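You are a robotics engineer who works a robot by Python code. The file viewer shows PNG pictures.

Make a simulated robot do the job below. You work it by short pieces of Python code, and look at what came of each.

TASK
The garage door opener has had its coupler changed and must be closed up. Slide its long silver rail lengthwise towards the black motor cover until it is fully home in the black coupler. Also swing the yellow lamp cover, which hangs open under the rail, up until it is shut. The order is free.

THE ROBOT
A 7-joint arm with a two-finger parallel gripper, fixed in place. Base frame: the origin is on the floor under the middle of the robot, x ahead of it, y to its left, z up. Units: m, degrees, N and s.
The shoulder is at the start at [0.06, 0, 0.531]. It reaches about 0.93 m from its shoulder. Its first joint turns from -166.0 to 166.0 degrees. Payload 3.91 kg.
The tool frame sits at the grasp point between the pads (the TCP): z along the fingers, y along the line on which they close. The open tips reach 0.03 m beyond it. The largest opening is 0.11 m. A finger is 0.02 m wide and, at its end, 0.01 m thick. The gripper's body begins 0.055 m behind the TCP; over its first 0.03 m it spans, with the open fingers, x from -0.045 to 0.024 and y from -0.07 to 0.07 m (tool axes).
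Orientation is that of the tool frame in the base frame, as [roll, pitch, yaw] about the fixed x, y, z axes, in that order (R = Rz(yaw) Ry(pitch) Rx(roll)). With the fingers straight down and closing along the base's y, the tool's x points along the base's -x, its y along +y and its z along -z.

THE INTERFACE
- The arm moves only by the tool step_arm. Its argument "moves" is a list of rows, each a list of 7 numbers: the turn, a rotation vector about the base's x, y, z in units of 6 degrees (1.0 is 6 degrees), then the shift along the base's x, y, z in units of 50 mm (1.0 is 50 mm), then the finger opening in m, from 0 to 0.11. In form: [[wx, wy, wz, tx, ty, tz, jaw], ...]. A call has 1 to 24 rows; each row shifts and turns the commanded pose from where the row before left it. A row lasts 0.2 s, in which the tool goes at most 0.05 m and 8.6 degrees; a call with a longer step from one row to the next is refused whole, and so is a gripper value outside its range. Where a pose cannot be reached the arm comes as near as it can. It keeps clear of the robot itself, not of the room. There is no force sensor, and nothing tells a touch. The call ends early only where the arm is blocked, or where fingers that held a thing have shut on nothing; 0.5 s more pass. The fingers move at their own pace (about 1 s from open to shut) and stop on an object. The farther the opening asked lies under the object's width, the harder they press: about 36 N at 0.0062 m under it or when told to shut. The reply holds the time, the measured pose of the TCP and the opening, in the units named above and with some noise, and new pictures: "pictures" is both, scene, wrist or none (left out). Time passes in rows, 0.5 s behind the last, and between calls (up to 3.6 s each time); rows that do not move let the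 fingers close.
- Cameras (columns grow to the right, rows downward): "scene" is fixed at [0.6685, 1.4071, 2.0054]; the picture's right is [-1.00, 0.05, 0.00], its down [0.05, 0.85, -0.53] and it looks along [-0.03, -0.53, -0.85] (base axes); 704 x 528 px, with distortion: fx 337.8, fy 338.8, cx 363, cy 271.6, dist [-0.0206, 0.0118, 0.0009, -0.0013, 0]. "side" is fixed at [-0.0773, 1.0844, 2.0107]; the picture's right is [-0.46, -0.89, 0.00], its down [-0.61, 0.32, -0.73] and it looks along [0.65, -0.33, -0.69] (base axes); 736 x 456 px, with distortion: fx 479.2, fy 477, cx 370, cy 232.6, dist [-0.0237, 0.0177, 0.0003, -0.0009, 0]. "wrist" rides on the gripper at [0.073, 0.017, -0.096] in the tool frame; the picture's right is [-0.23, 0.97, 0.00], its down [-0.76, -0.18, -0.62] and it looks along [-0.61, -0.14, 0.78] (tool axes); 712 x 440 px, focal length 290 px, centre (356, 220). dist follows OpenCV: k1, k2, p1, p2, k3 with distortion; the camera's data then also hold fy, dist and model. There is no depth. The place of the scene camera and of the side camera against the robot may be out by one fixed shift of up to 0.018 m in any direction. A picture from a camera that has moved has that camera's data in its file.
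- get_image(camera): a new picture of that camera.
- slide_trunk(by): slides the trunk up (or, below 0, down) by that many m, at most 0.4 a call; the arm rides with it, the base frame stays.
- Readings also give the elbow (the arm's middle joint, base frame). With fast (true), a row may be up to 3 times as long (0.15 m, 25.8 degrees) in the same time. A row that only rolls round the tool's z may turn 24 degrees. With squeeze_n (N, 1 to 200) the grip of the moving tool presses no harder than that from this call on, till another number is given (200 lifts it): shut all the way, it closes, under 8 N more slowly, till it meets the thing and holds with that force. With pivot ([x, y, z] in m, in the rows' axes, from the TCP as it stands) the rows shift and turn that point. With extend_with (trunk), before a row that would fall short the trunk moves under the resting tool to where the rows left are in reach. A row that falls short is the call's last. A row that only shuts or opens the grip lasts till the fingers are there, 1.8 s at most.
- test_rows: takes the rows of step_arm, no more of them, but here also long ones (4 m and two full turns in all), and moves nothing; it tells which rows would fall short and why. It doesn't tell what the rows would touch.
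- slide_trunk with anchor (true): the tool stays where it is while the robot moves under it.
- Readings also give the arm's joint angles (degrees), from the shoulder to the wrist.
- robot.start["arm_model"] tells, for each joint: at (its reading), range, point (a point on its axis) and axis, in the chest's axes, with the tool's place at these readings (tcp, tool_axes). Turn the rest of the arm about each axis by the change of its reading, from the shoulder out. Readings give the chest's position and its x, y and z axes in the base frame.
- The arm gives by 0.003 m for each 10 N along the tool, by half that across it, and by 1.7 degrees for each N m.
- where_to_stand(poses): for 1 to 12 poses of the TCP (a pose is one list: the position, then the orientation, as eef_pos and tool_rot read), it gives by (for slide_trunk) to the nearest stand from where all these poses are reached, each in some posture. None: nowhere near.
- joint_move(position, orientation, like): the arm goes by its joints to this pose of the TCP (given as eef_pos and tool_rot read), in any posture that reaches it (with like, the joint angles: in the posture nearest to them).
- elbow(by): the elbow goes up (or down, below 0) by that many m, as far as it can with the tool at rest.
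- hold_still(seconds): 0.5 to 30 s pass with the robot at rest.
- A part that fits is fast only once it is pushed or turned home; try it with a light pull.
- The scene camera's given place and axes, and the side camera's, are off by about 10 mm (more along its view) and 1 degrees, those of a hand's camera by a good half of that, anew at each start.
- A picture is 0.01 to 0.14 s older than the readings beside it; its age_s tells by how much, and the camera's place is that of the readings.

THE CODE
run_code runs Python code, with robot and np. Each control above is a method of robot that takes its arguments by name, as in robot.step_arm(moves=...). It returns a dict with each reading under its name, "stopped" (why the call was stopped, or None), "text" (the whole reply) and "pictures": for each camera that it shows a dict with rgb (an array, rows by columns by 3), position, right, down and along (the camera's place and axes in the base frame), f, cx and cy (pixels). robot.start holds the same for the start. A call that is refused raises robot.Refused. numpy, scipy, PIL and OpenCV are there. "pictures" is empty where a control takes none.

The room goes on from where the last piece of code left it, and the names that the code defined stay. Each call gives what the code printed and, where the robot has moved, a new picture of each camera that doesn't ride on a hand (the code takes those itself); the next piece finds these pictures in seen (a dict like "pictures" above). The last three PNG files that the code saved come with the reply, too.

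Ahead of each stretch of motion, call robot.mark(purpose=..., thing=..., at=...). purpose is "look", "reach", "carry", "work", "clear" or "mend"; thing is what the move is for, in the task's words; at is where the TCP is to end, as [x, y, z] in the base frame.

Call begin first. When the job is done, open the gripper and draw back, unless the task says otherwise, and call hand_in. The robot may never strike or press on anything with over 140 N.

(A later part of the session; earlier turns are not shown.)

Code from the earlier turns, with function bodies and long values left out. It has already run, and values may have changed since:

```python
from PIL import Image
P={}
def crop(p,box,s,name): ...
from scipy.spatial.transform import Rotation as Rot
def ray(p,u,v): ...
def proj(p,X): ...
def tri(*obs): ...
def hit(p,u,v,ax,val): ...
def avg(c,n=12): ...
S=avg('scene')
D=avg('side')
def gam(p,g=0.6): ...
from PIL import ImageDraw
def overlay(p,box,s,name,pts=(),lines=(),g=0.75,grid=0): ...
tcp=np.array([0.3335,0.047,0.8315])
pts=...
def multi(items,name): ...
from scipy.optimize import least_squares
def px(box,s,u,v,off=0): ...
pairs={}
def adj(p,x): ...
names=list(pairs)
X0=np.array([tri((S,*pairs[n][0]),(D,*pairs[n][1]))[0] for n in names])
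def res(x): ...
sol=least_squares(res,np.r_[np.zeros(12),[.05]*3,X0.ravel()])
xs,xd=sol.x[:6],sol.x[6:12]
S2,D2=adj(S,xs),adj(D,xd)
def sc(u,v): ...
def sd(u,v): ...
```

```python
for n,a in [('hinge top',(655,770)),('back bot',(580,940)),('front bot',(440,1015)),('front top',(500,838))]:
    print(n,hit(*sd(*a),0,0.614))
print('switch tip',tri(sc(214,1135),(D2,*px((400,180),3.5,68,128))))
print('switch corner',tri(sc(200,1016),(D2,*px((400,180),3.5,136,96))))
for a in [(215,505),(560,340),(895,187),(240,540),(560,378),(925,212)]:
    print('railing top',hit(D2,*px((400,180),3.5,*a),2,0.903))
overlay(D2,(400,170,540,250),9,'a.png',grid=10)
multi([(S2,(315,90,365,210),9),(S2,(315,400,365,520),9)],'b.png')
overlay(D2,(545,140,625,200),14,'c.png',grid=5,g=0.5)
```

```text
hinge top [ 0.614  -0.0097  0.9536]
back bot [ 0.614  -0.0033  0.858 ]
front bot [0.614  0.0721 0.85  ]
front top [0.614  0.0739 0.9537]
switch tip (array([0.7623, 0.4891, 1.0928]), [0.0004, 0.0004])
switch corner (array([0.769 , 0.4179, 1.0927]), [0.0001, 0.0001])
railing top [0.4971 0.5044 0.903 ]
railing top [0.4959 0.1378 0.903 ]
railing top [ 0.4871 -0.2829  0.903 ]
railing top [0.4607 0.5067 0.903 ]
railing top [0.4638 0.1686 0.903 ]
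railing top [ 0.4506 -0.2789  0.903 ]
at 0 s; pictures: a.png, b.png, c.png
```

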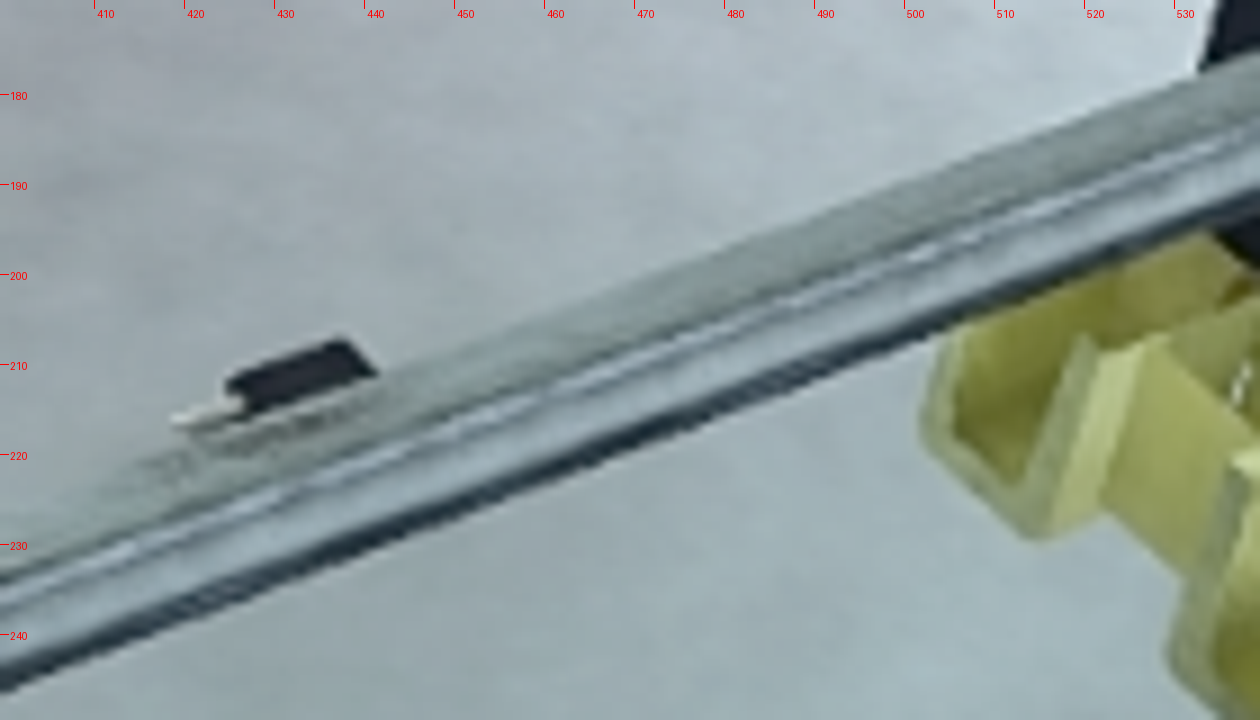

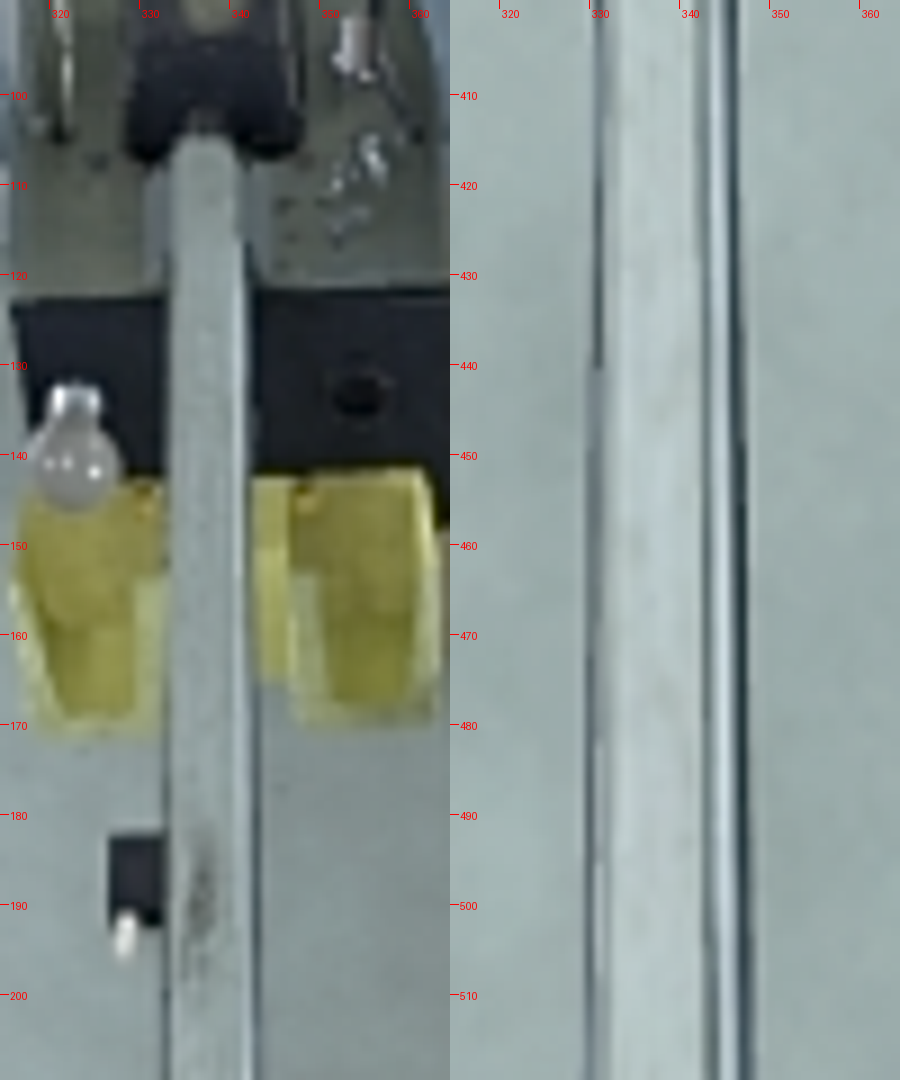

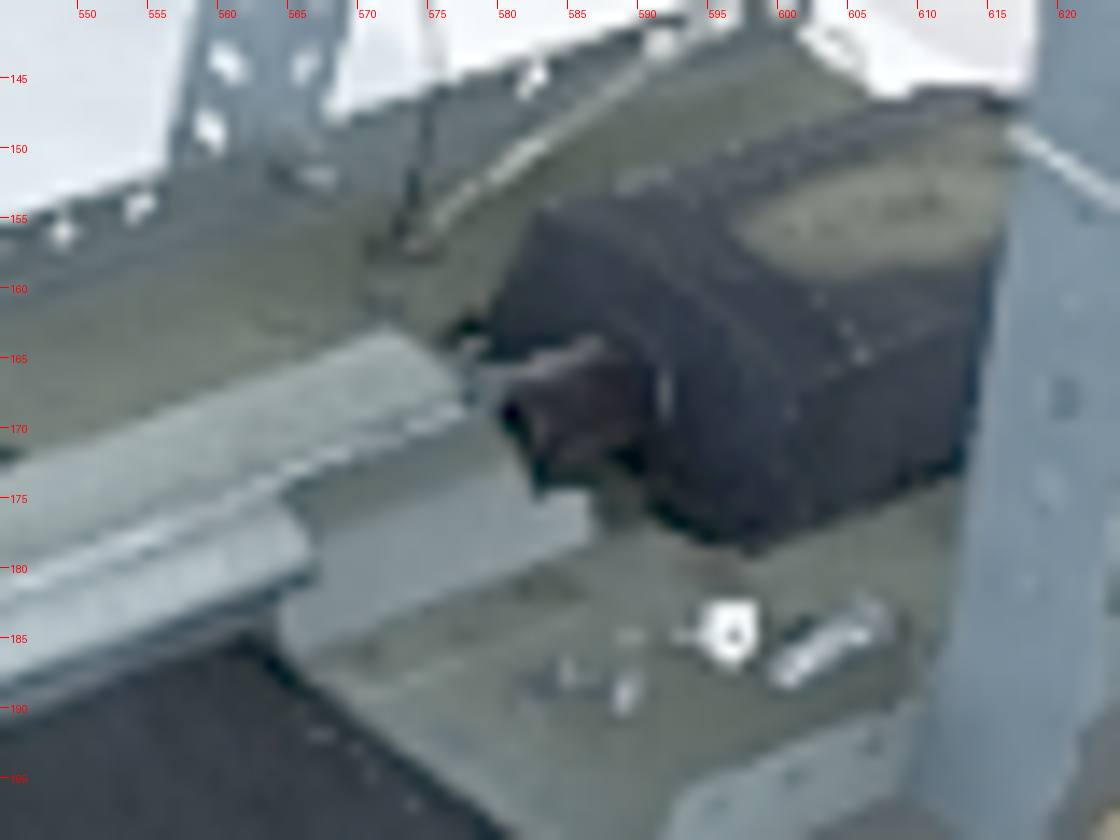

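```python
for z in (1.10,):
    for a in [(337,105),(337.2,200),(337,410),(337.2,515)]: print('scene centre',hit(S2,*a,2,z))
    for a in [(332,470),(342.3,470)]: print('scene top edges',hit(S2,*a,2,z))
    for a in [(330,470),(347.3,470),(332.6,200),(343.5,200)]: print('scene outer',hit(S2,*a,2,z-.02))
    for a in [(572,162.7),(533,177.2),(480,196.5),(441,211)]: print('side far top',hit(D2,*a,2,z))
    for a in [(577,167.5),(539.5,182.3),(470,208.5),(400,233.7)]: print('side near top',hit(D2,*a,2,z))
for a in [(400,246.6),(470,219),(504,206)]: print('side bottom',hit(D2,*a,0,0.705))
for n,a in [('coupler front',(581,168.5)),('coupler back',(589.5,166.5))]: print(n,hit(D2,*a,0,0.722))
def Rm(rpy):return Rot.from_euler('xyz',rpy,degrees=True)
def frame(z,xh):
    z=np.array(z,float);z/=np.linalg.norm(z);x=np.array(xh,float);x-=z*(x@z);x/=np.linalg.norm(x)
    return Rot.from_matrix(np.c_[x,np.cross(z,x),z])
Rrail=frame([1,0,0],[0,1,0]);e=Rrail.as_euler('xyz',degrees=True);print(e)
print(robot.where_to_stand(poses=[[0.722,0.19,1.08,*e],[0.722,0.14,1.08,*e],[0.62,0.19,1.08,*e]])['text'])
AM=robot.start['arm_model']
def fk(q,chest):
    R=np.eye(3);t=np.zeros(3);Ts=[]
    for i in range(7):
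        a=np.array(AM['axis'][i]);p=np.array(AM['point'][i])
        Ri=Rot.from_rotvec(a/np.linalg.norm(a)*np.radians(q[i]-AM['at'][i])).as_matrix()
        t=t+R@(p-Ri@p);R=R@Ri;Ts.append((R,t+chest))
    pts=[Ts[i][0]@np.array(AM['point'][i])+Ts[i][1] for i in range(7)]
    return R@np.array(AM['tcp'])+t+chest,R@np.array(AM['tool_axes']).T,np.array(pts)
lo,hi=np.array(AM['range']).T
def ik(p,R,q0,chest,w=0.0002):
    f=lambda q:(lambda o:np.r_[(o[0]-p)*10,Rot.from_matrix(o[1]@R.as_matrix().T).as_rotvec(),w*(q-q0)])(fk(q,chest))
    s=least_squares(f,np.clip(q0,lo+.1,hi-.1),bounds=(lo,hi));return s.x,np.abs(s.fun[:6]).max()
ch=np.array([0,0.0004,0.635])
for p in ([0.62,0.19,1.08],[0.722,0.19,1.08],[0.722,0.14,1.08]):
    q,er=ik(np.array(p),Rrail,np.array(AM['at']),ch);print(q.round(1),round(er,4),fk(q,ch)[2][3:6].round(3))
```

```text
scene centre [ 0.7259 -0.0825  1.1   ]
scene centre [0.7289 0.5199 1.1   ]
scene centre [0.7341 1.2414 1.1   ]
scene centre [0.7349 1.4577 1.1   ]
scene top edges [0.7464 1.3719 1.1   ]
scene top edges [0.7226 1.3731 1.1   ]
scene outer [0.7529 1.3709 1.08  ]
scene outer [0.7119 1.3729 1.08  ]
scene outer [0.7474 0.4993 1.08  ]
scene outer [0.7066 0.5016 1.08  ]
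side far top [ 0.7391 -0.0816  1.1   ]
side far top [0.7401 0.0831 1.1   ]
side far top [0.7428 0.2873 1.1   ]
side far top [0.7436 0.4265 1.1   ]
side near top [ 0.712  -0.0763  1.1   ]
side near top [0.7106 0.0833 1.1   ]
side near top [0.7127 0.3465 1.1   ]
side near top [0.7185 0.5786 1.1   ]
side bottom [0.705  0.5852 1.0646]
side bottom [0.705  0.3463 1.0648]
side bottom [0.705  0.2187 1.063 ]
coupler front [ 0.722  -0.1136  1.0766]
coupler back [ 0.722  -0.1548  1.0704]
[90.  0. 90.]
by: 0.1
[-20.2   4.    8.7  80.1 -79.6  29.4 167.4] 0.0017 [[0.117 0.027 1.006]
 [0.21  0.077 1.056]
 [0.415 0.19  1.08 ]]
[-58.3  30.7 -67.6  58.5  19.1  16.8  99.9] 0.0007 [[0.197 0.154 0.95 ]
 [0.292 0.178 1.013]
 [0.517 0.19  1.08 ]]
[-54.8  25.4 -62.7  63.3  22.6  13.4  90.4] 0.0008 [[0.189 0.124 0.966]
 [0.288 0.139 1.026]
 [0.517 0.14  1.08 ]]
at 0 s; pictures: scene, side
```

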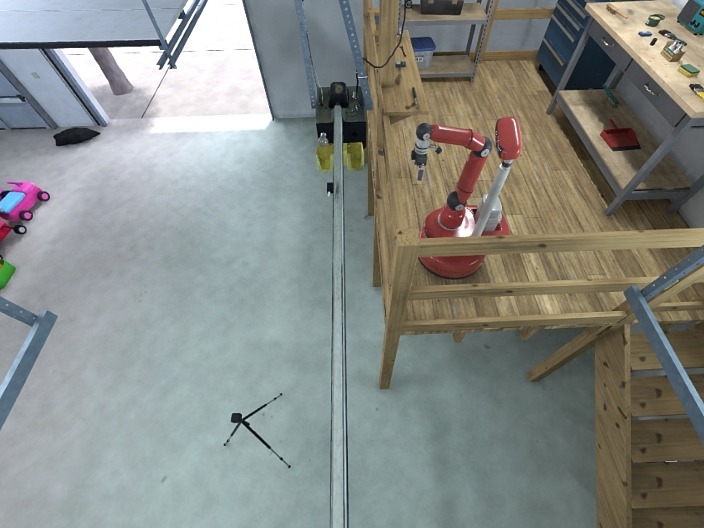

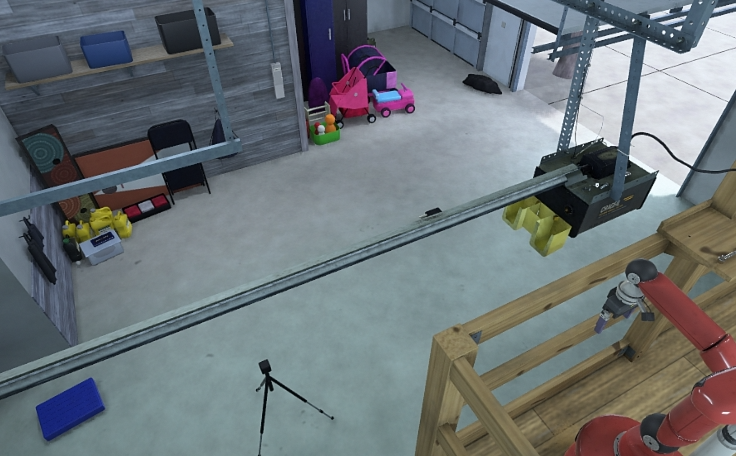

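```python
from scipy.spatial.transform import Slerp
def boxpts(x,y,z,h=0.008):
    g=[np.linspace(a,b,max(2,int((b-a)/h)+2)) for a,b in(x,y,z)]
    G=np.stack(np.meshgrid(*g,indexing='ij'),-1);m=np.ones(G.shape[:3],bool);m[1:-1,1:-1,1:-1]=False
    return G[m]
def cyl(r,z0,z1):
    return np.array([[r*np.cos(a),r*np.sin(a),z] for a in np.linspace(0,6.28,28) for z in np.linspace(z0,z1,9)])
def hand(op):
    o=op/2
    f=np.r_[boxpts((-.01,.01),(o,o+.01),(0.005,.03),.003),boxpts((-.01,.01),(o,o+.016),(-.055,.005),.003)]
    f=np.r_[f,f*[1,-1,1]]
    w=max(.052,o+.016)
    b=np.r_[boxpts((-.045,.024),(-w,w),(-.085,-.055)),boxpts((-.055,.032),(-.045,.045),(-.125,-.085)),cyl(.045,-.25,-.125),boxpts((.06,.105),(-.005,.045),(-.135,-.09))]
    return f,b
def sdbox(Pn,lo_,hi_):
    c=(np.array(lo_)+hi_)/2;h=(np.array(hi_)-lo_)/2;q=np.abs(Pn-c)-h
    return (np.linalg.norm(np.maximum(q,0),axis=1)+np.minimum(q.max(1),0)).min()
HG=np.array([0,-0.010,0.952])
def tocov(Pn,th):return Rot.from_rotvec([-np.radians(th),0,0]).apply(Pn-HG)
ENV={'railing':([.452,-.4,.81],[.498,.6,.906]),'motor':([.596,-.42,.9],[.85,-.015,1.06]),'rail':([.706,-.08,1.06],[.748,2,1.102])}
COV=([.613,0,-.105],[.84,.084,0])
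def clear(p,R,op,th=0):
    f,b=hand(op);f=R.apply(f)+p;b=R.apply(b)+p;a=np.r_[f,b]
    o={k:round(sdbox(a,*v),3) for k,v in ENV.items()}
    o['cov_b']=round(sdbox(tocov(b,th),*COV),3);o['cov_f']=round(sdbox(tocov(f,th),*COV),3)
    return {k:float(v) for k,v in o.items()}
def rows(p0,R0,poses):
    out=[]
    for p,R,j in poses:
        out.append([*(np.degrees((R*R0.inv()).as_rotvec())/6),*((np.array(p)-p0)/.05),j]);p0,R0=np.array(p),R
    return [[float(v) for v in r] for r in out]
def ease(n,a=.25):
    t=(np.arange(n)+.5)/n;v=np.minimum(1,np.minimum(t,1-t)/a);return np.minimum(np.cumsum(v)/v.sum(),1)
def line(p0,R0,p1,R1,n,j0,j1=None):
    j1=j0 if j1 is None else j1
    sl=Slerp([0,1],Rot.concatenate([R0,R1]))
    return [(np.array(p0)+(np.array(p1)-p0)*s,sl(s),j0+(j1-j0)*s) for s in ease(n)]
p0=np.array([0.3335,0.047,0.9315]);R0=Rm([180,0,180])
Rrail=frame([np.cos(.12),np.sin(.12),0],[0,1,0])
path=line(p0,R0,[0.645,0.19,1.081],Rrail,20,.11,.09)
q=np.array(AM['at'])
for p,R,j in path[::2]:
    q,er=ik(p,R,q,ch);print(p.round(3),clear(p,R,j),q.round(0))
print(robot.test_rows(moves=rows(p0-[0,0,.1],R0,[(p-[0,0,.1],R,j) for p,R,j in path+[(np.array([.725,.2,1.081]),Rrail,.09),(np.array([.725,.14,1.081]),Rrail,.09)]]))['text'])
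```

```text
[0.336 0.048 0.932] {'railing': 0.106, 'motor': 0.207, 'rail': 0.316, 'cov_b': 0.232, 'cov_f': 0.268} [ -6. -13.   3.  87.   1. 105.   9.]
[0.352 0.056 0.94 ] {'railing': 0.084, 'motor': 0.199, 'rail': 0.303, 'cov_b': 0.223, 'cov_f': 0.248} [ -5. -12.   2.  85.   4. 102.  13.]
[0.385 0.071 0.956] {'railing': 0.055, 'motor': 0.182, 'rail': 0.277, 'cov_b': 0.203, 'cov_f': 0.21} [ -5. -10.   2.  82.  10.  95.  19.]
[0.427 0.09  0.976] {'railing': 0.029, 'motor': 0.162, 'rail': 0.242, 'cov_b': 0.186, 'cov_f': 0.168} [ -4. -10.   1.  81.  16.  84.  27.]
[0.468 0.109 0.996] {'railing': 0.029, 'motor': 0.143, 'rail': 0.201, 'cov_b': 0.169, 'cov_f': 0.135} [-3. -9.  2. 82. 20. 70. 35.]
[0.51  0.128 1.016] {'railing': 0.046, 'motor': 0.126, 'rail': 0.151, 'cov_b': 0.146, 'cov_f': 0.096} [-3. -8.  5. 83. 21. 55. 44.]
[0.552 0.147 1.036] {'railing': 0.079, 'motor': 0.116, 'rail': 0.11, 'cov_b': 0.12, 'cov_f': 0.073} [-3. -6.  9. 84. 18. 38. 56.]
[0.593 0.166 1.056] {'railing': 0.102, 'motor': 0.12, 'rail': 0.073, 'cov_b': 0.095, 'cov_f': 0.086} [-3. -2. 15. 83. -1. 22. 82.]
[0.626 0.181 1.072] {'railing': 0.116, 'motor': 0.132, 'rail': 0.047, 'cov_b': 0.089, 'cov_f': 0.108} [-12.   3.  10.  80. -45.  16. 131.]
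[0.643 0.189 1.08 ] {'railing': 0.127, 'motor': 0.142, 'rail': 0.039, 'cov_b': 0.094, 'cov_f': 0.12} [-17.   6.   7.  78. -68.  18. 156.]
every row is in reach
at 0 s; pictures: scene, side
```

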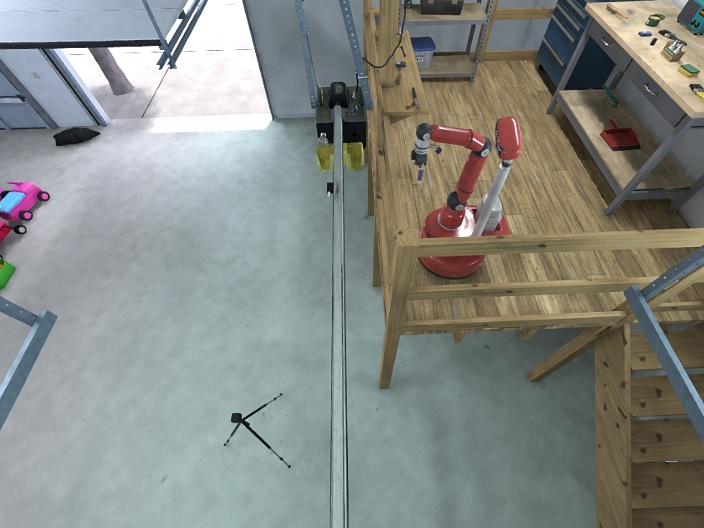

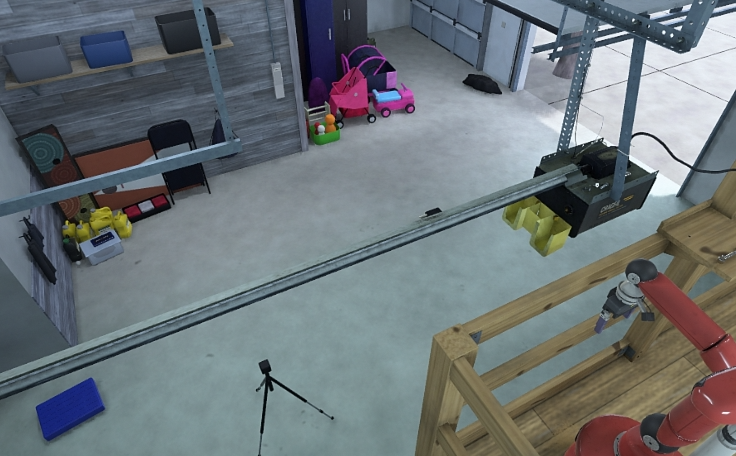

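```python
def show(r):
    print({k:r[k] for k in('stopped','t','eef_pos','tool_rot','opening','joint angles','elbow','chest position')})
def cur(r):return np.array(r['eef_pos']),Rm(r['tool_rot'])
robot.mark(purpose='reach',thing='long silver rail',at=[0.725,0.19,1.081])
r=robot.slide_trunk(by=0.1);show(r)
p0,R0=cur(r)
Rmid=Slerp([0,1],Rot.concatenate([R0,Rrail]))(0.86)
path=line(p0,R0,[0.60,0.175,1.07],Rmid,17,.11,.095)
path=[(p+[0,0,.025*np.sin(np.pi*s)],R,j) for (p,R,j),s in zip(path,ease(17))]
print(min(min(clear(*a).values()) for a in path))
mv=rows(p0,R0,path)
t=robot.test_rows(moves=mv)['text'];print(t)
if 'every row is in reach' in t:
    r=robot.step_arm(moves=mv);show(r)
    W1=avg('wrist',4);r1=r
    overlay(W1,(0,0,712,440),2,'a.png',lines=[[[.712,y,1.10] for y in(-.08,.3)],[[.706,y,1.063] for y in(-.03,.3)],[[.614,-.01,.953],[.614,.074,.953],[.614,.072,.85],[.614,-.003,.858],[.614,-.01,.953]]])
```

```text
{'stopped': None, 't': 1.8, 'eef_pos': [0.333, 0.0492, 0.9314], 'tool_rot': [-179.8, 0.0, 180.0], 'opening': 0.1099, 'joint angles': [-6.0, -12.5, 2.8, 86.7, 0.6, 105.9, 8.9], 'elbow': [0.0164, -0.005, 1.0066], 'chest position': [-0.0004, 0.0007, 0.6325]}
0.052
every row is in reach
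{'stopped': None, 't': 6.1, 'eef_pos': [0.5999, 0.1715, 1.0705], 'tool_rot': [100.7, 8.1, 106.6], 'opening': 0.0949, 'joint angles': [-3.1, -1.0, 15.4, 80.2, -9.0, 21.6, 91.1], 'elbow': [0.0882, 0.0103, 1.0109], 'chest position': [0.0001, 0.0009, 0.6325]}
at 6 s; pictures: scene, side, a.png
```

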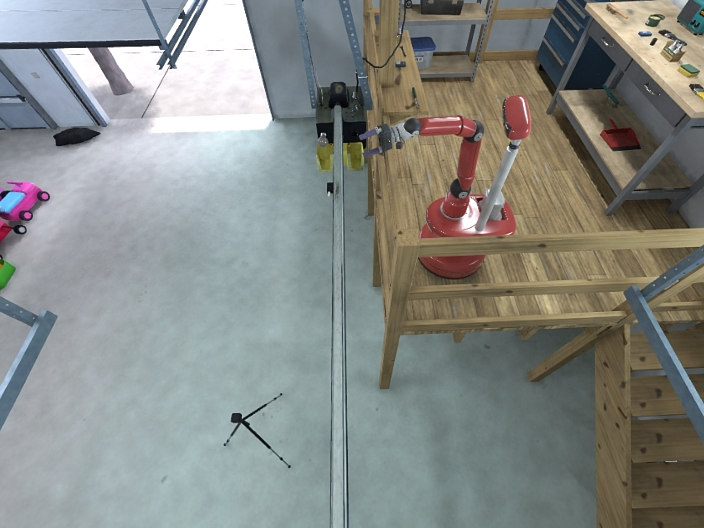

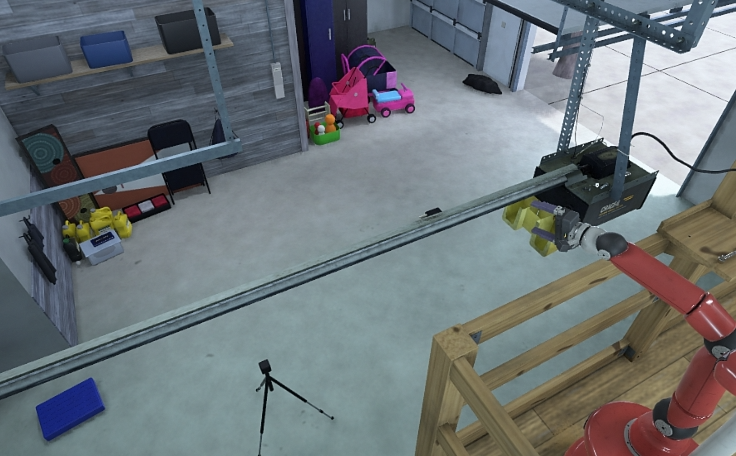

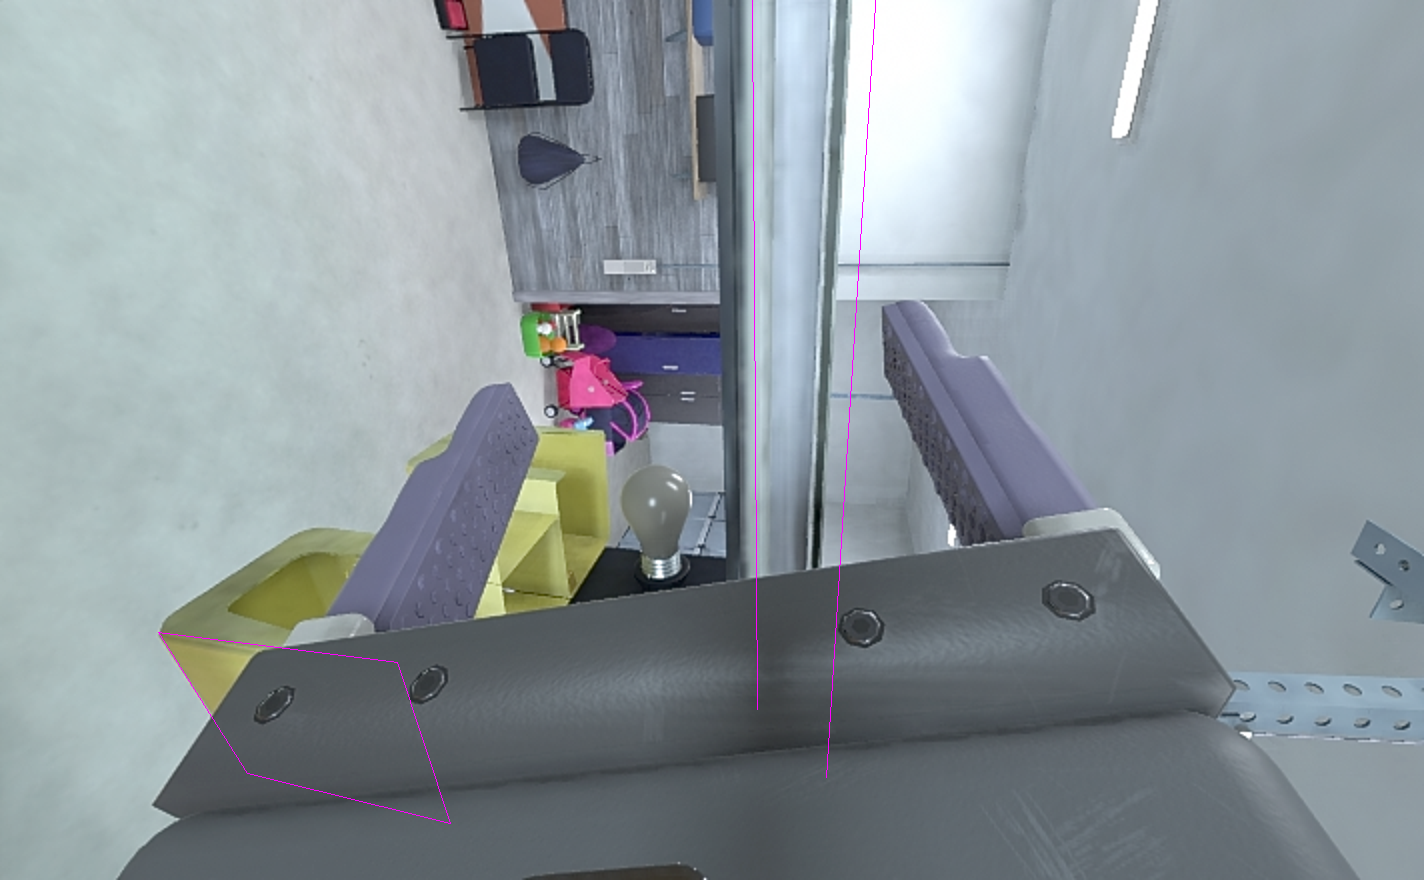

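```python
S1=avg('scene',8);D1=avg('side',8)
p1,R1=cur(r1)
tips=np.array([[dx,s*(0.0475+dy),0.03] for dx in(-.01,.01) for s in(-1,1) for dy in(0,.01)])
T=R1.apply(tips)+p1
multi2=lambda items,name:None
overlay(adj(S1,xs),(340,110,430,175),8,'a.png',list(T)+[p1-.205*R1.apply([0,0,1])],grid=10)
overlay(adj(D1,xd),(510,185,640,270),8,'b.png',list(T)+[p1-.205*R1.apply([0,0,1])],grid=10)
overlay(W1,(220,130,500,310),5,'c.png',list(T)+[sol.x[15:].reshape(-1,3)[names.index(n)] for n in('w1','w2','w3')],grid=20)
print(W1['position'],R1.inv().apply(W1['position']-p1), fk(r1['joint angles'],np.array(r1['chest position']))[0])
```

```text
[0.4894 0.2181 1.0927] [ 0.07233793  0.01496072 -0.09704664] [0.5988737  0.16989567 1.07250981]
at 6 s; pictures: a.png, b.png, c.png
```

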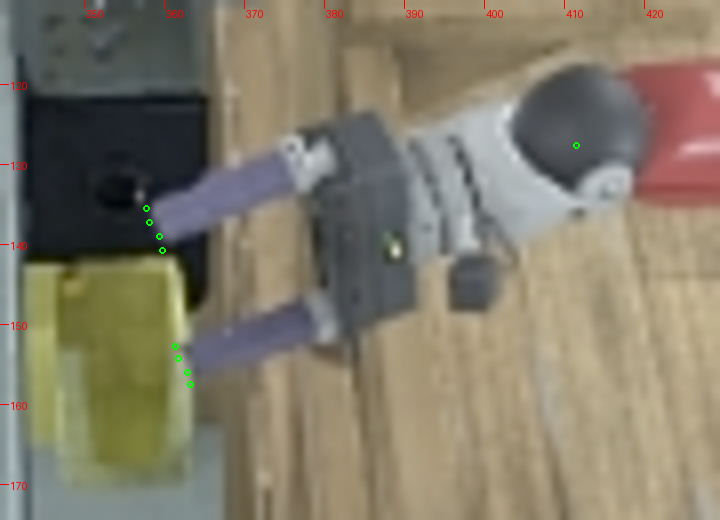

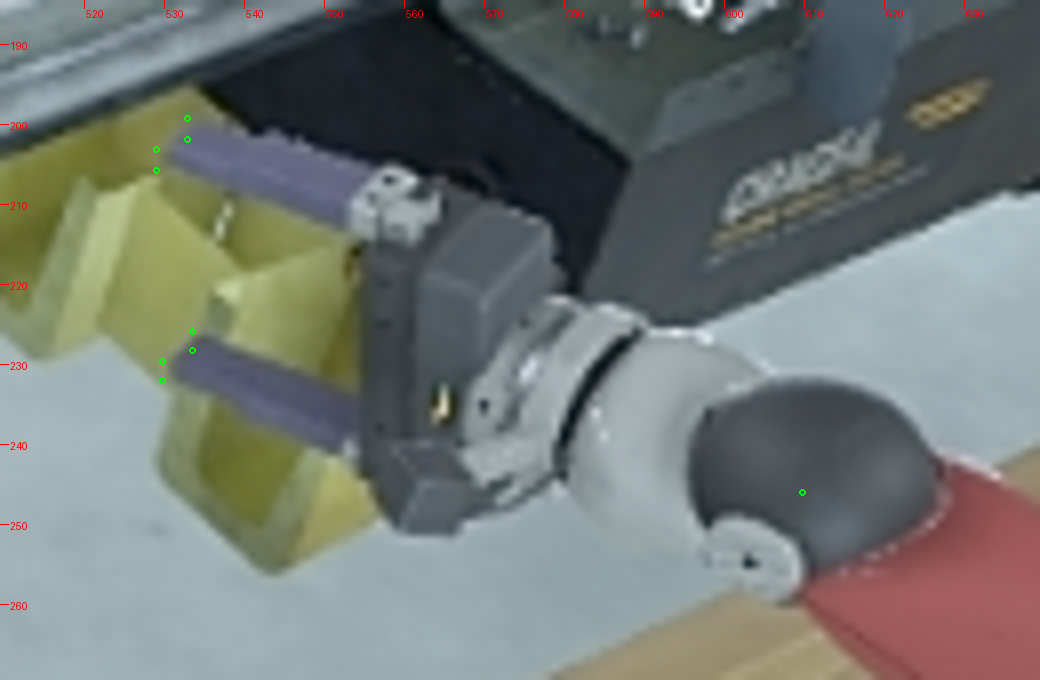

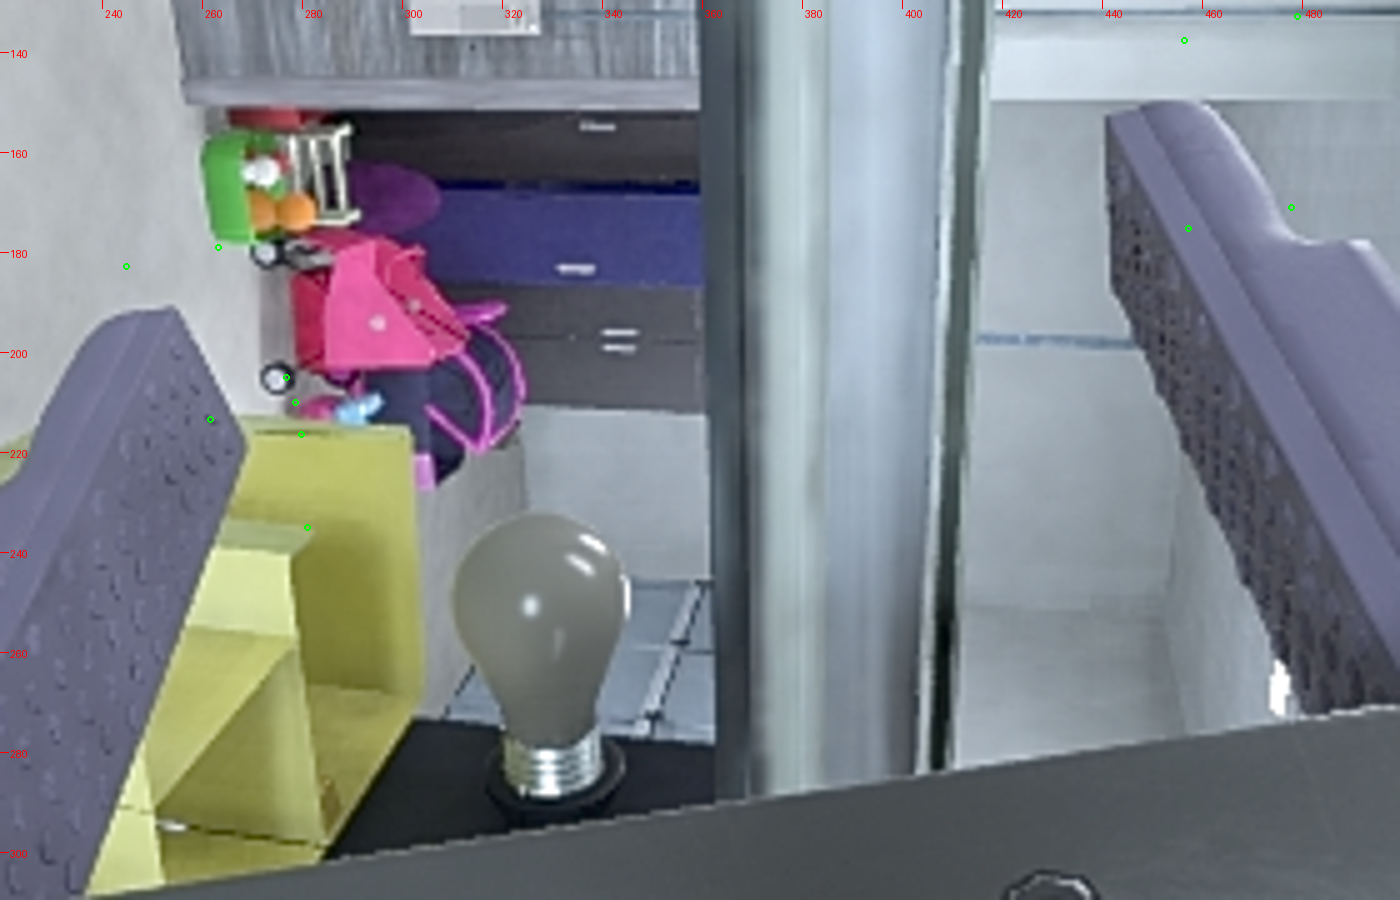

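```python
pg=np.array([0.727,0.19,1.079])
n=11;sl=Slerp([0,1],Rot.concatenate([R1,Rrail]))
path=[]
for s in ease(n):
    s2=min(1,s/0.6);s2=np.sin(s2*np.pi/2)
    path.append((p1+(pg-p1)*[s,s,s2],sl(s2),.095-.015*s))
print([clear(*a)['rail'] for a in path])
mv=rows(p1,R1,path)
t=robot.test_rows(moves=mv+[[0,0,0,0,-.6,0,.08]]*2)['text'];print(t)
if 'every row is in reach' in t:
    r=robot.step_arm(moves=mv);show(r)
    W2=avg('wrist',4);r2=r;D3=avg('side',8);S3=avg('scene',8)
    overlay(W2,(0,0,712,440),2,'a.png')
    overlay(D3,(470,130,640,270),7,'b.png',grid=10)
```

```text
[0.067, 0.06, 0.049, 0.038, 0.027, 0.021, 0.019, 0.018, 0.018, 0.017, 0.017]
every row is in reach
{'stopped': None, 't': 8.6, 'eef_pos': [0.7304, 0.1913, 1.0778], 'tool_rot': [90.0, 0.1, 97.1], 'opening': 0.081, 'joint angles': [-11.4, 20.1, 12.8, 58.2, -57.4, 19.4, 141.3], 'elbow': [0.2222, 0.0428, 0.9696], 'chest position': [0.0016, 0.0015, 0.6324]}
at 9 s; pictures: scene, side, a.png, b.png
```

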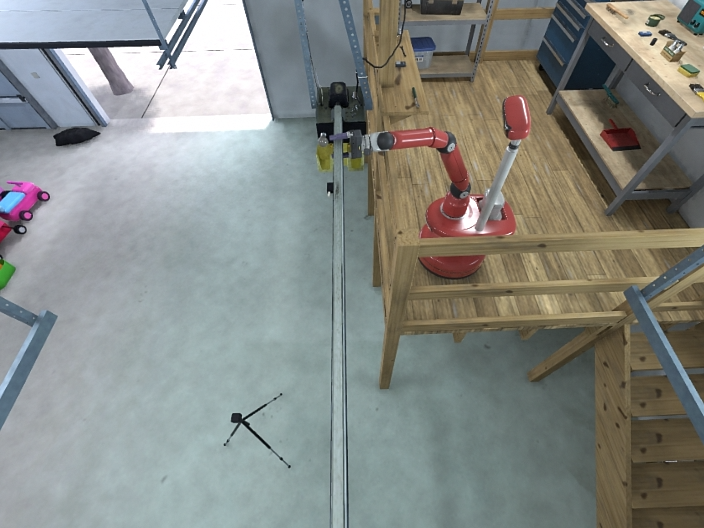

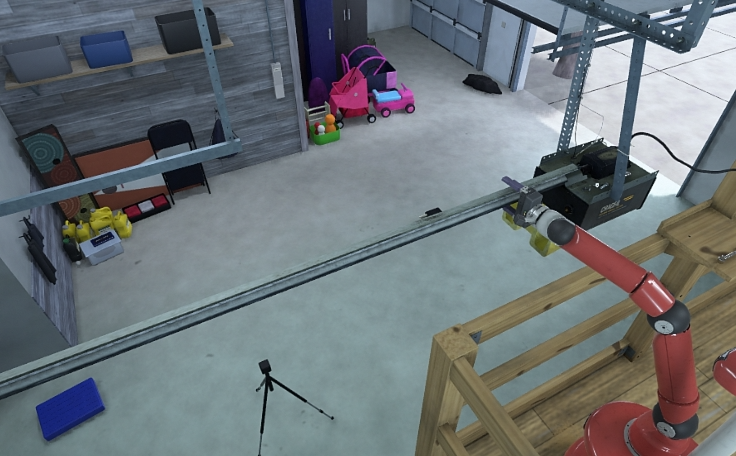

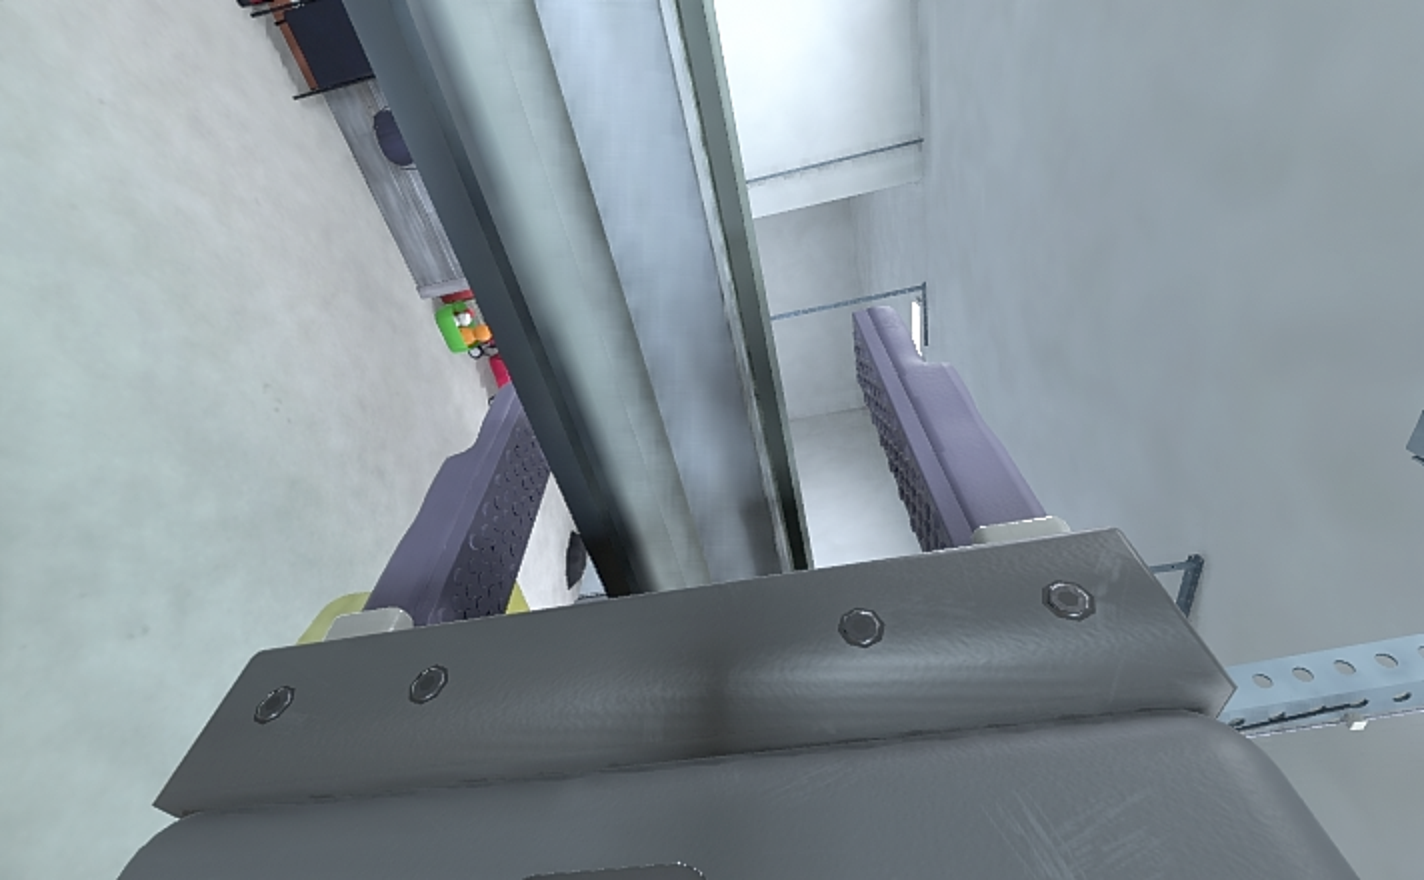

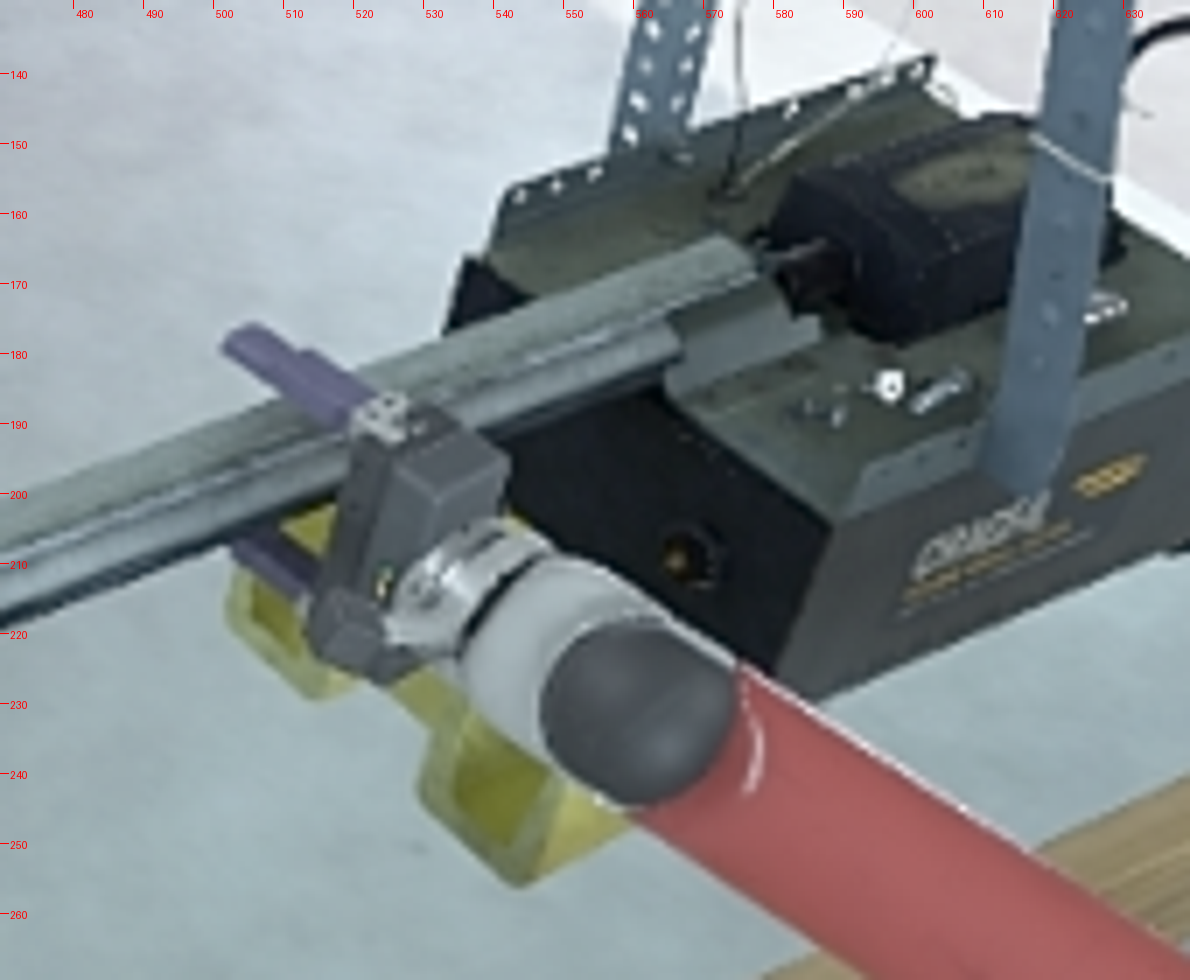

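```python
# nominal wrist camera in the tool frame
Cn=np.array([0.073,0.017,-0.096])
A0=Rm([-179.8,0,180]).inv().as_matrix()@np.c_[P['wrist']['right'],P['wrist']['down'],P['wrist']['along']]
A0=Rot.from_matrix(A0).as_matrix()
def toolpose(w):
    R=Rot.from_matrix(np.c_[w['right'],w['down'],w['along']]@A0.T);return w['position']-R.apply(Cn),R
def wadj(w,x):
    p,R=toolpose(w);return adj(w,np.r_[R.apply(x[:3]),R.apply(x[3:6])])
w3=sol.x[15:].reshape(-1,3)[names.index('w3')]
def rw(x):
    w=wadj(W1,x);p,R=toolpose(W1);hw,L=x[6],x[7]
    T=R.apply([[hw,-.0475,L],[-hw,-.0475,L],[hw,.0475,L],[-hw,.0475,L]])+p
    ob=[px((220,130),5,*a) for a in[(173,307),(247,446),(1105,118),(1112,290),(277,379)]]
    return np.r_[(proj(w,np.r_[T,[w3]])-ob).ravel()/1.,x[:3]/.008,x[3:6]/.006,(hw-.01)/.001,(L-.03)/.001]
sw=least_squares(rw,np.r_[np.zeros(6),.01,.03]);xw=sw.x;print(xw.round(4),sw.fun.round(1))
w1,w2=wadj(W1,xw),wadj(W2,xw)
for xx in(0.710,0.715,0.72):
    print(xx,'top',[hit(w1,u/2-.5,v/2-.5,0,xx)[2] for u,v in[(850,0),(822,565)]],[hit(w2,u/2-.5,v/2-.5,0,xx)[2] for u,v in[(712,0),(813,567)]])
    print(xx,'bot',[hit(w1,u/2-.5,v/2-.5,0,xx)[2] for u,v in[(713,0),(726,578)]],[hit(w2,u/2-.5,v/2-.5,0,xx)[2] for u,v in[(343,0),(608,595)]])
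print('corner',tri((w1,160/2-.5,633/2-.5),sc(522,900),sd(440,1015)))
print('far top tip',tri((w1,*px((220,130),5,412,428)),sc(100,760)))
print('far hinge',tri((w1,*px((220,130),5,424,700)),sc(112,668)))
```

```text
[-0.001   0.0013 -0.0079  0.0047  0.0047 -0.0012  0.0096  0.03  ] [-0.1 -0.1  0.1  0.6 -0.1 -0.   0.1 -0.5  0.2 -0.1 -0.1  0.2 -1.   0.8
  0.8 -0.2 -0.4  0. ]
0.71 top [np.float64(1.0967), np.float64(1.098)] [np.float64(1.0973), np.float64(1.0972)]
0.71 bot [np.float64(1.0538), np.float64(1.0537)] [np.float64(1.0538), np.float64(1.0542)]
0.715 top [np.float64(1.0967), np.float64(1.098)] [np.float64(1.0972), np.float64(1.0972)]
0.715 bot [np.float64(1.0529), np.float64(1.0528)] [np.float64(1.0512), np.float64(1.0517)]
0.72 top [np.float64(1.0967), np.float64(1.0981)] [np.float64(1.0972), np.float64(1.0972)]
0.72 bot [np.float64(1.0519), np.float64(1.0518)] [np.float64(1.0487), np.float64(1.0491)]
corner (array([0.6174, 0.0692, 0.8463]), [0.0011, 0.0002, 0.0012])
far top tip (array([0.8397, 0.067 , 0.9466]), [0.0023, 0.0023])
far hinge (array([ 0.8367, -0.0204,  0.9404]), [0.0004, 0.0004])
at 9 s; pictures: none, as the robot has not moved
```

```python
robot.mark(purpose='work',thing='long silver rail',at=[0.729,0.158,1.0755])
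r=robot.step_arm(moves=[[0,0,0,0,0,-.05,.06],[0,0,0,0,0,0,0.0]]);show(r);rg=r
if r['stopped'] is None and .035<r['opening']<.05:
    r=robot.step_arm(moves=[[0,0,0,0,-d/.05,0,0.0] for d in(.002,.004,.004,.004,.003,.003)]);show(r)
D4=avg('side',10);W3=avg('wrist',4)
multi([(D3,(545,145,605,195),12),(D4,(545,145,605,195),12)],'a.png')
overlay(W3,(0,0,712,440),1.5,'b.png')
print(toolpose(W3)[0])
```

```text
{'stopped': None, 't': 9.8, 'eef_pos': [0.7299, 0.1921, 1.0786], 'tool_rot': [89.9, 0.1, 97.2], 'opening': 0.0442, 'joint angles': [-11.6, 19.8, 12.4, 58.7, -57.7, 19.1, 141.8], 'elbow': [0.2164, 0.0409, 0.9692], 'chest position': [0.0014, 0.0017, 0.6324]}
{'stopped': None, 't': 11.4, 'eef_pos': [0.7288, 0.1787, 1.0767], 'tool_rot': [90.0, 0.0, 97.6], 'opening': 0.0442, 'joint angles': [-8.5, 18.7, 13.8, 60.3, -54.6, 17.2, 139.0], 'elbow': [0.2151, 0.0318, 0.9743], 'chest position': [0.0019, 0.0019, 0.631]}
[0.72761646 0.17697537 1.07668596]
at 11 s; pictures: scene, side, a.png, b.png
```

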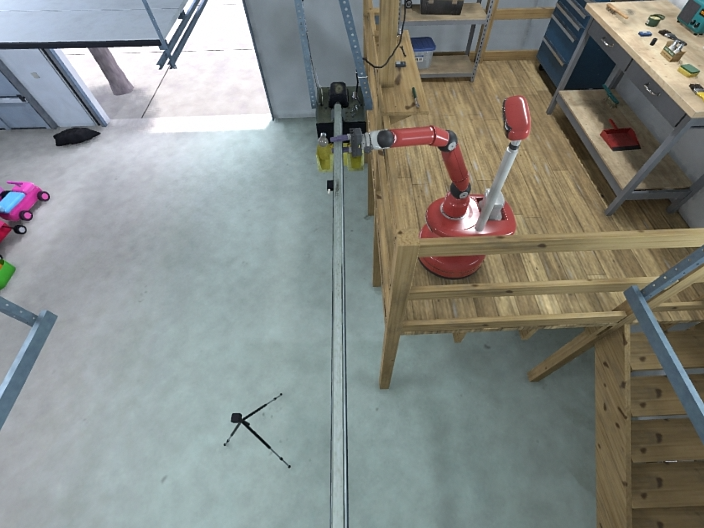

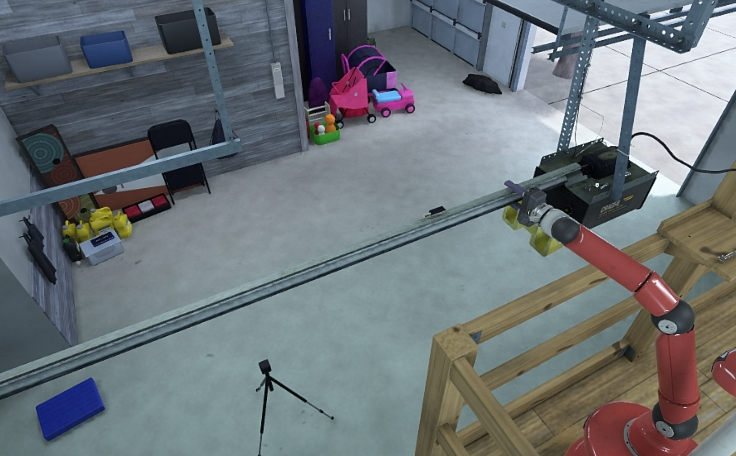

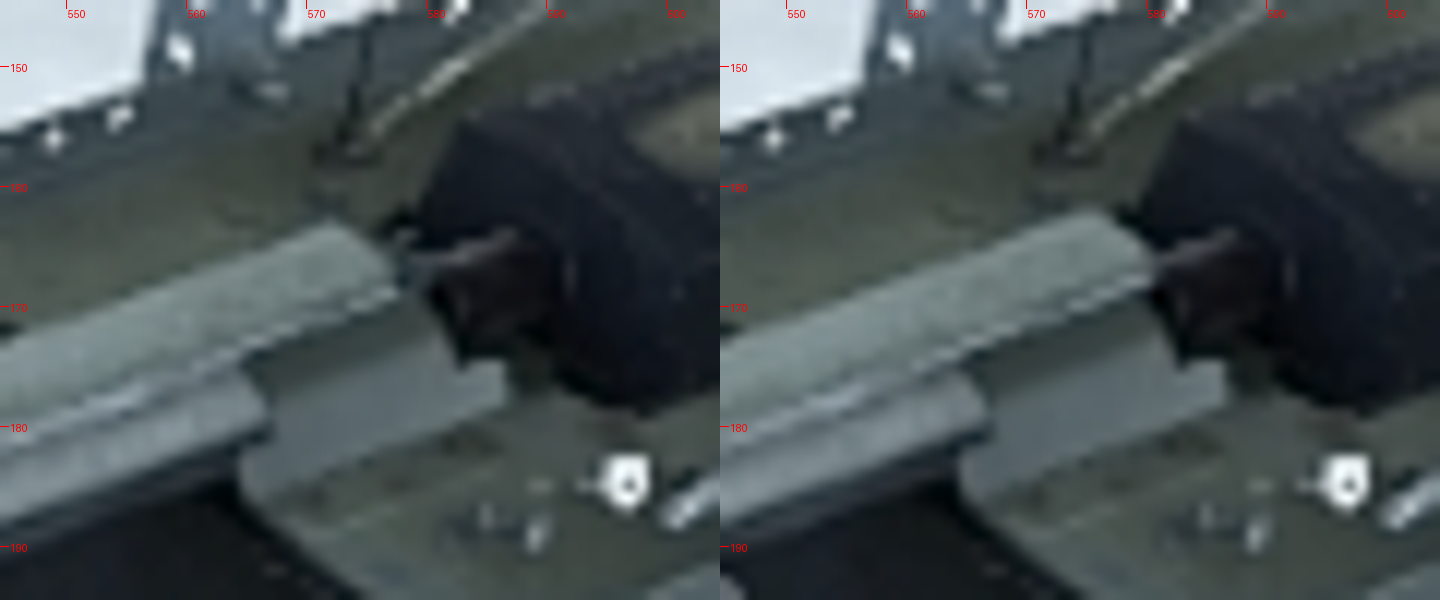

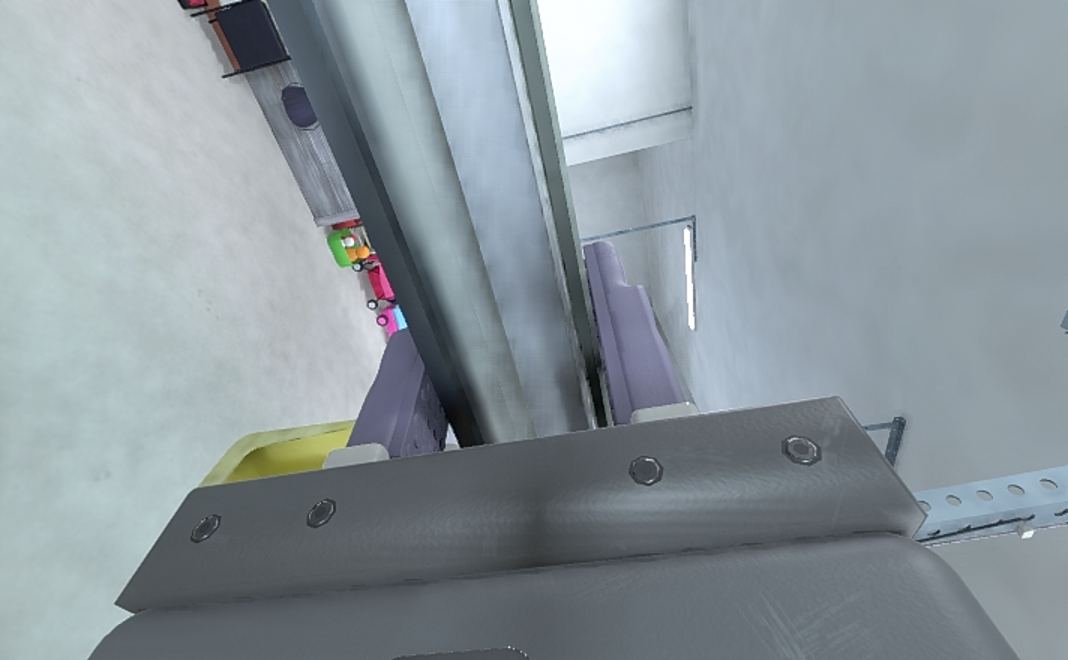

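```python
from scipy import ndimage as ni
def railshift(Dn):
    def cen(p):
        g=p['rgb'][195:222,415:460].mean(2);m=np.clip((105-g)/50,0,1)
        lab,n=ni.label(m>0);best=None
        for i in range(1,n+1):
            c=ni.center_of_mass(m*(lab==i));a=(m*(lab==i)).sum()
            if a>30 and (best is None or c[0]<best[0]):best=c
        return hit(D2,best[1]+415,best[0]+195,2,1.092)
    return (cen(Dn)-cen(D))
def tp(n=8):
    o=[toolpose(robot.get_image(camera='wrist')['pictures']['wrist']) for i in range(n)]
    return np.mean([a for a,b in o],0).round(4),Rot.concatenate([b for a,b in o]).mean()
print(railshift(D3),railshift(D4),tp()[0])
r=robot.step_arm(moves=[[0,0,0,0,-d/.05,0,0.0] for d in(.003,.003,.003,.003)]);show(r)
D5=avg('side',10);print(railshift(D5),tp()[0])
multi([(D4,(545,145,605,195),12),(D5,(545,145,605,195),12)],'a.png')
```

```text
[-1.e-04  0.e+00  0.e+00] [-0.0003 -0.0115  0.    ] [0.7276 0.177  1.0767]
{'stopped': None, 't': 12.5, 'eef_pos': [0.7281, 0.1668, 1.0779], 'tool_rot': [90.0, 0.0, 97.7], 'opening': 0.0442, 'joint angles': [-6.2, 18.0, 14.9, 61.4, -52.5, 16.0, 136.9], 'elbow': [0.2104, 0.026, 0.9778], 'chest position': [0.0019, 0.002, 0.631]}
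[-0.001  -0.0218  0.    ] [0.7279 0.1655 1.0763]
at 12 s; pictures: scene, side, a.png
```

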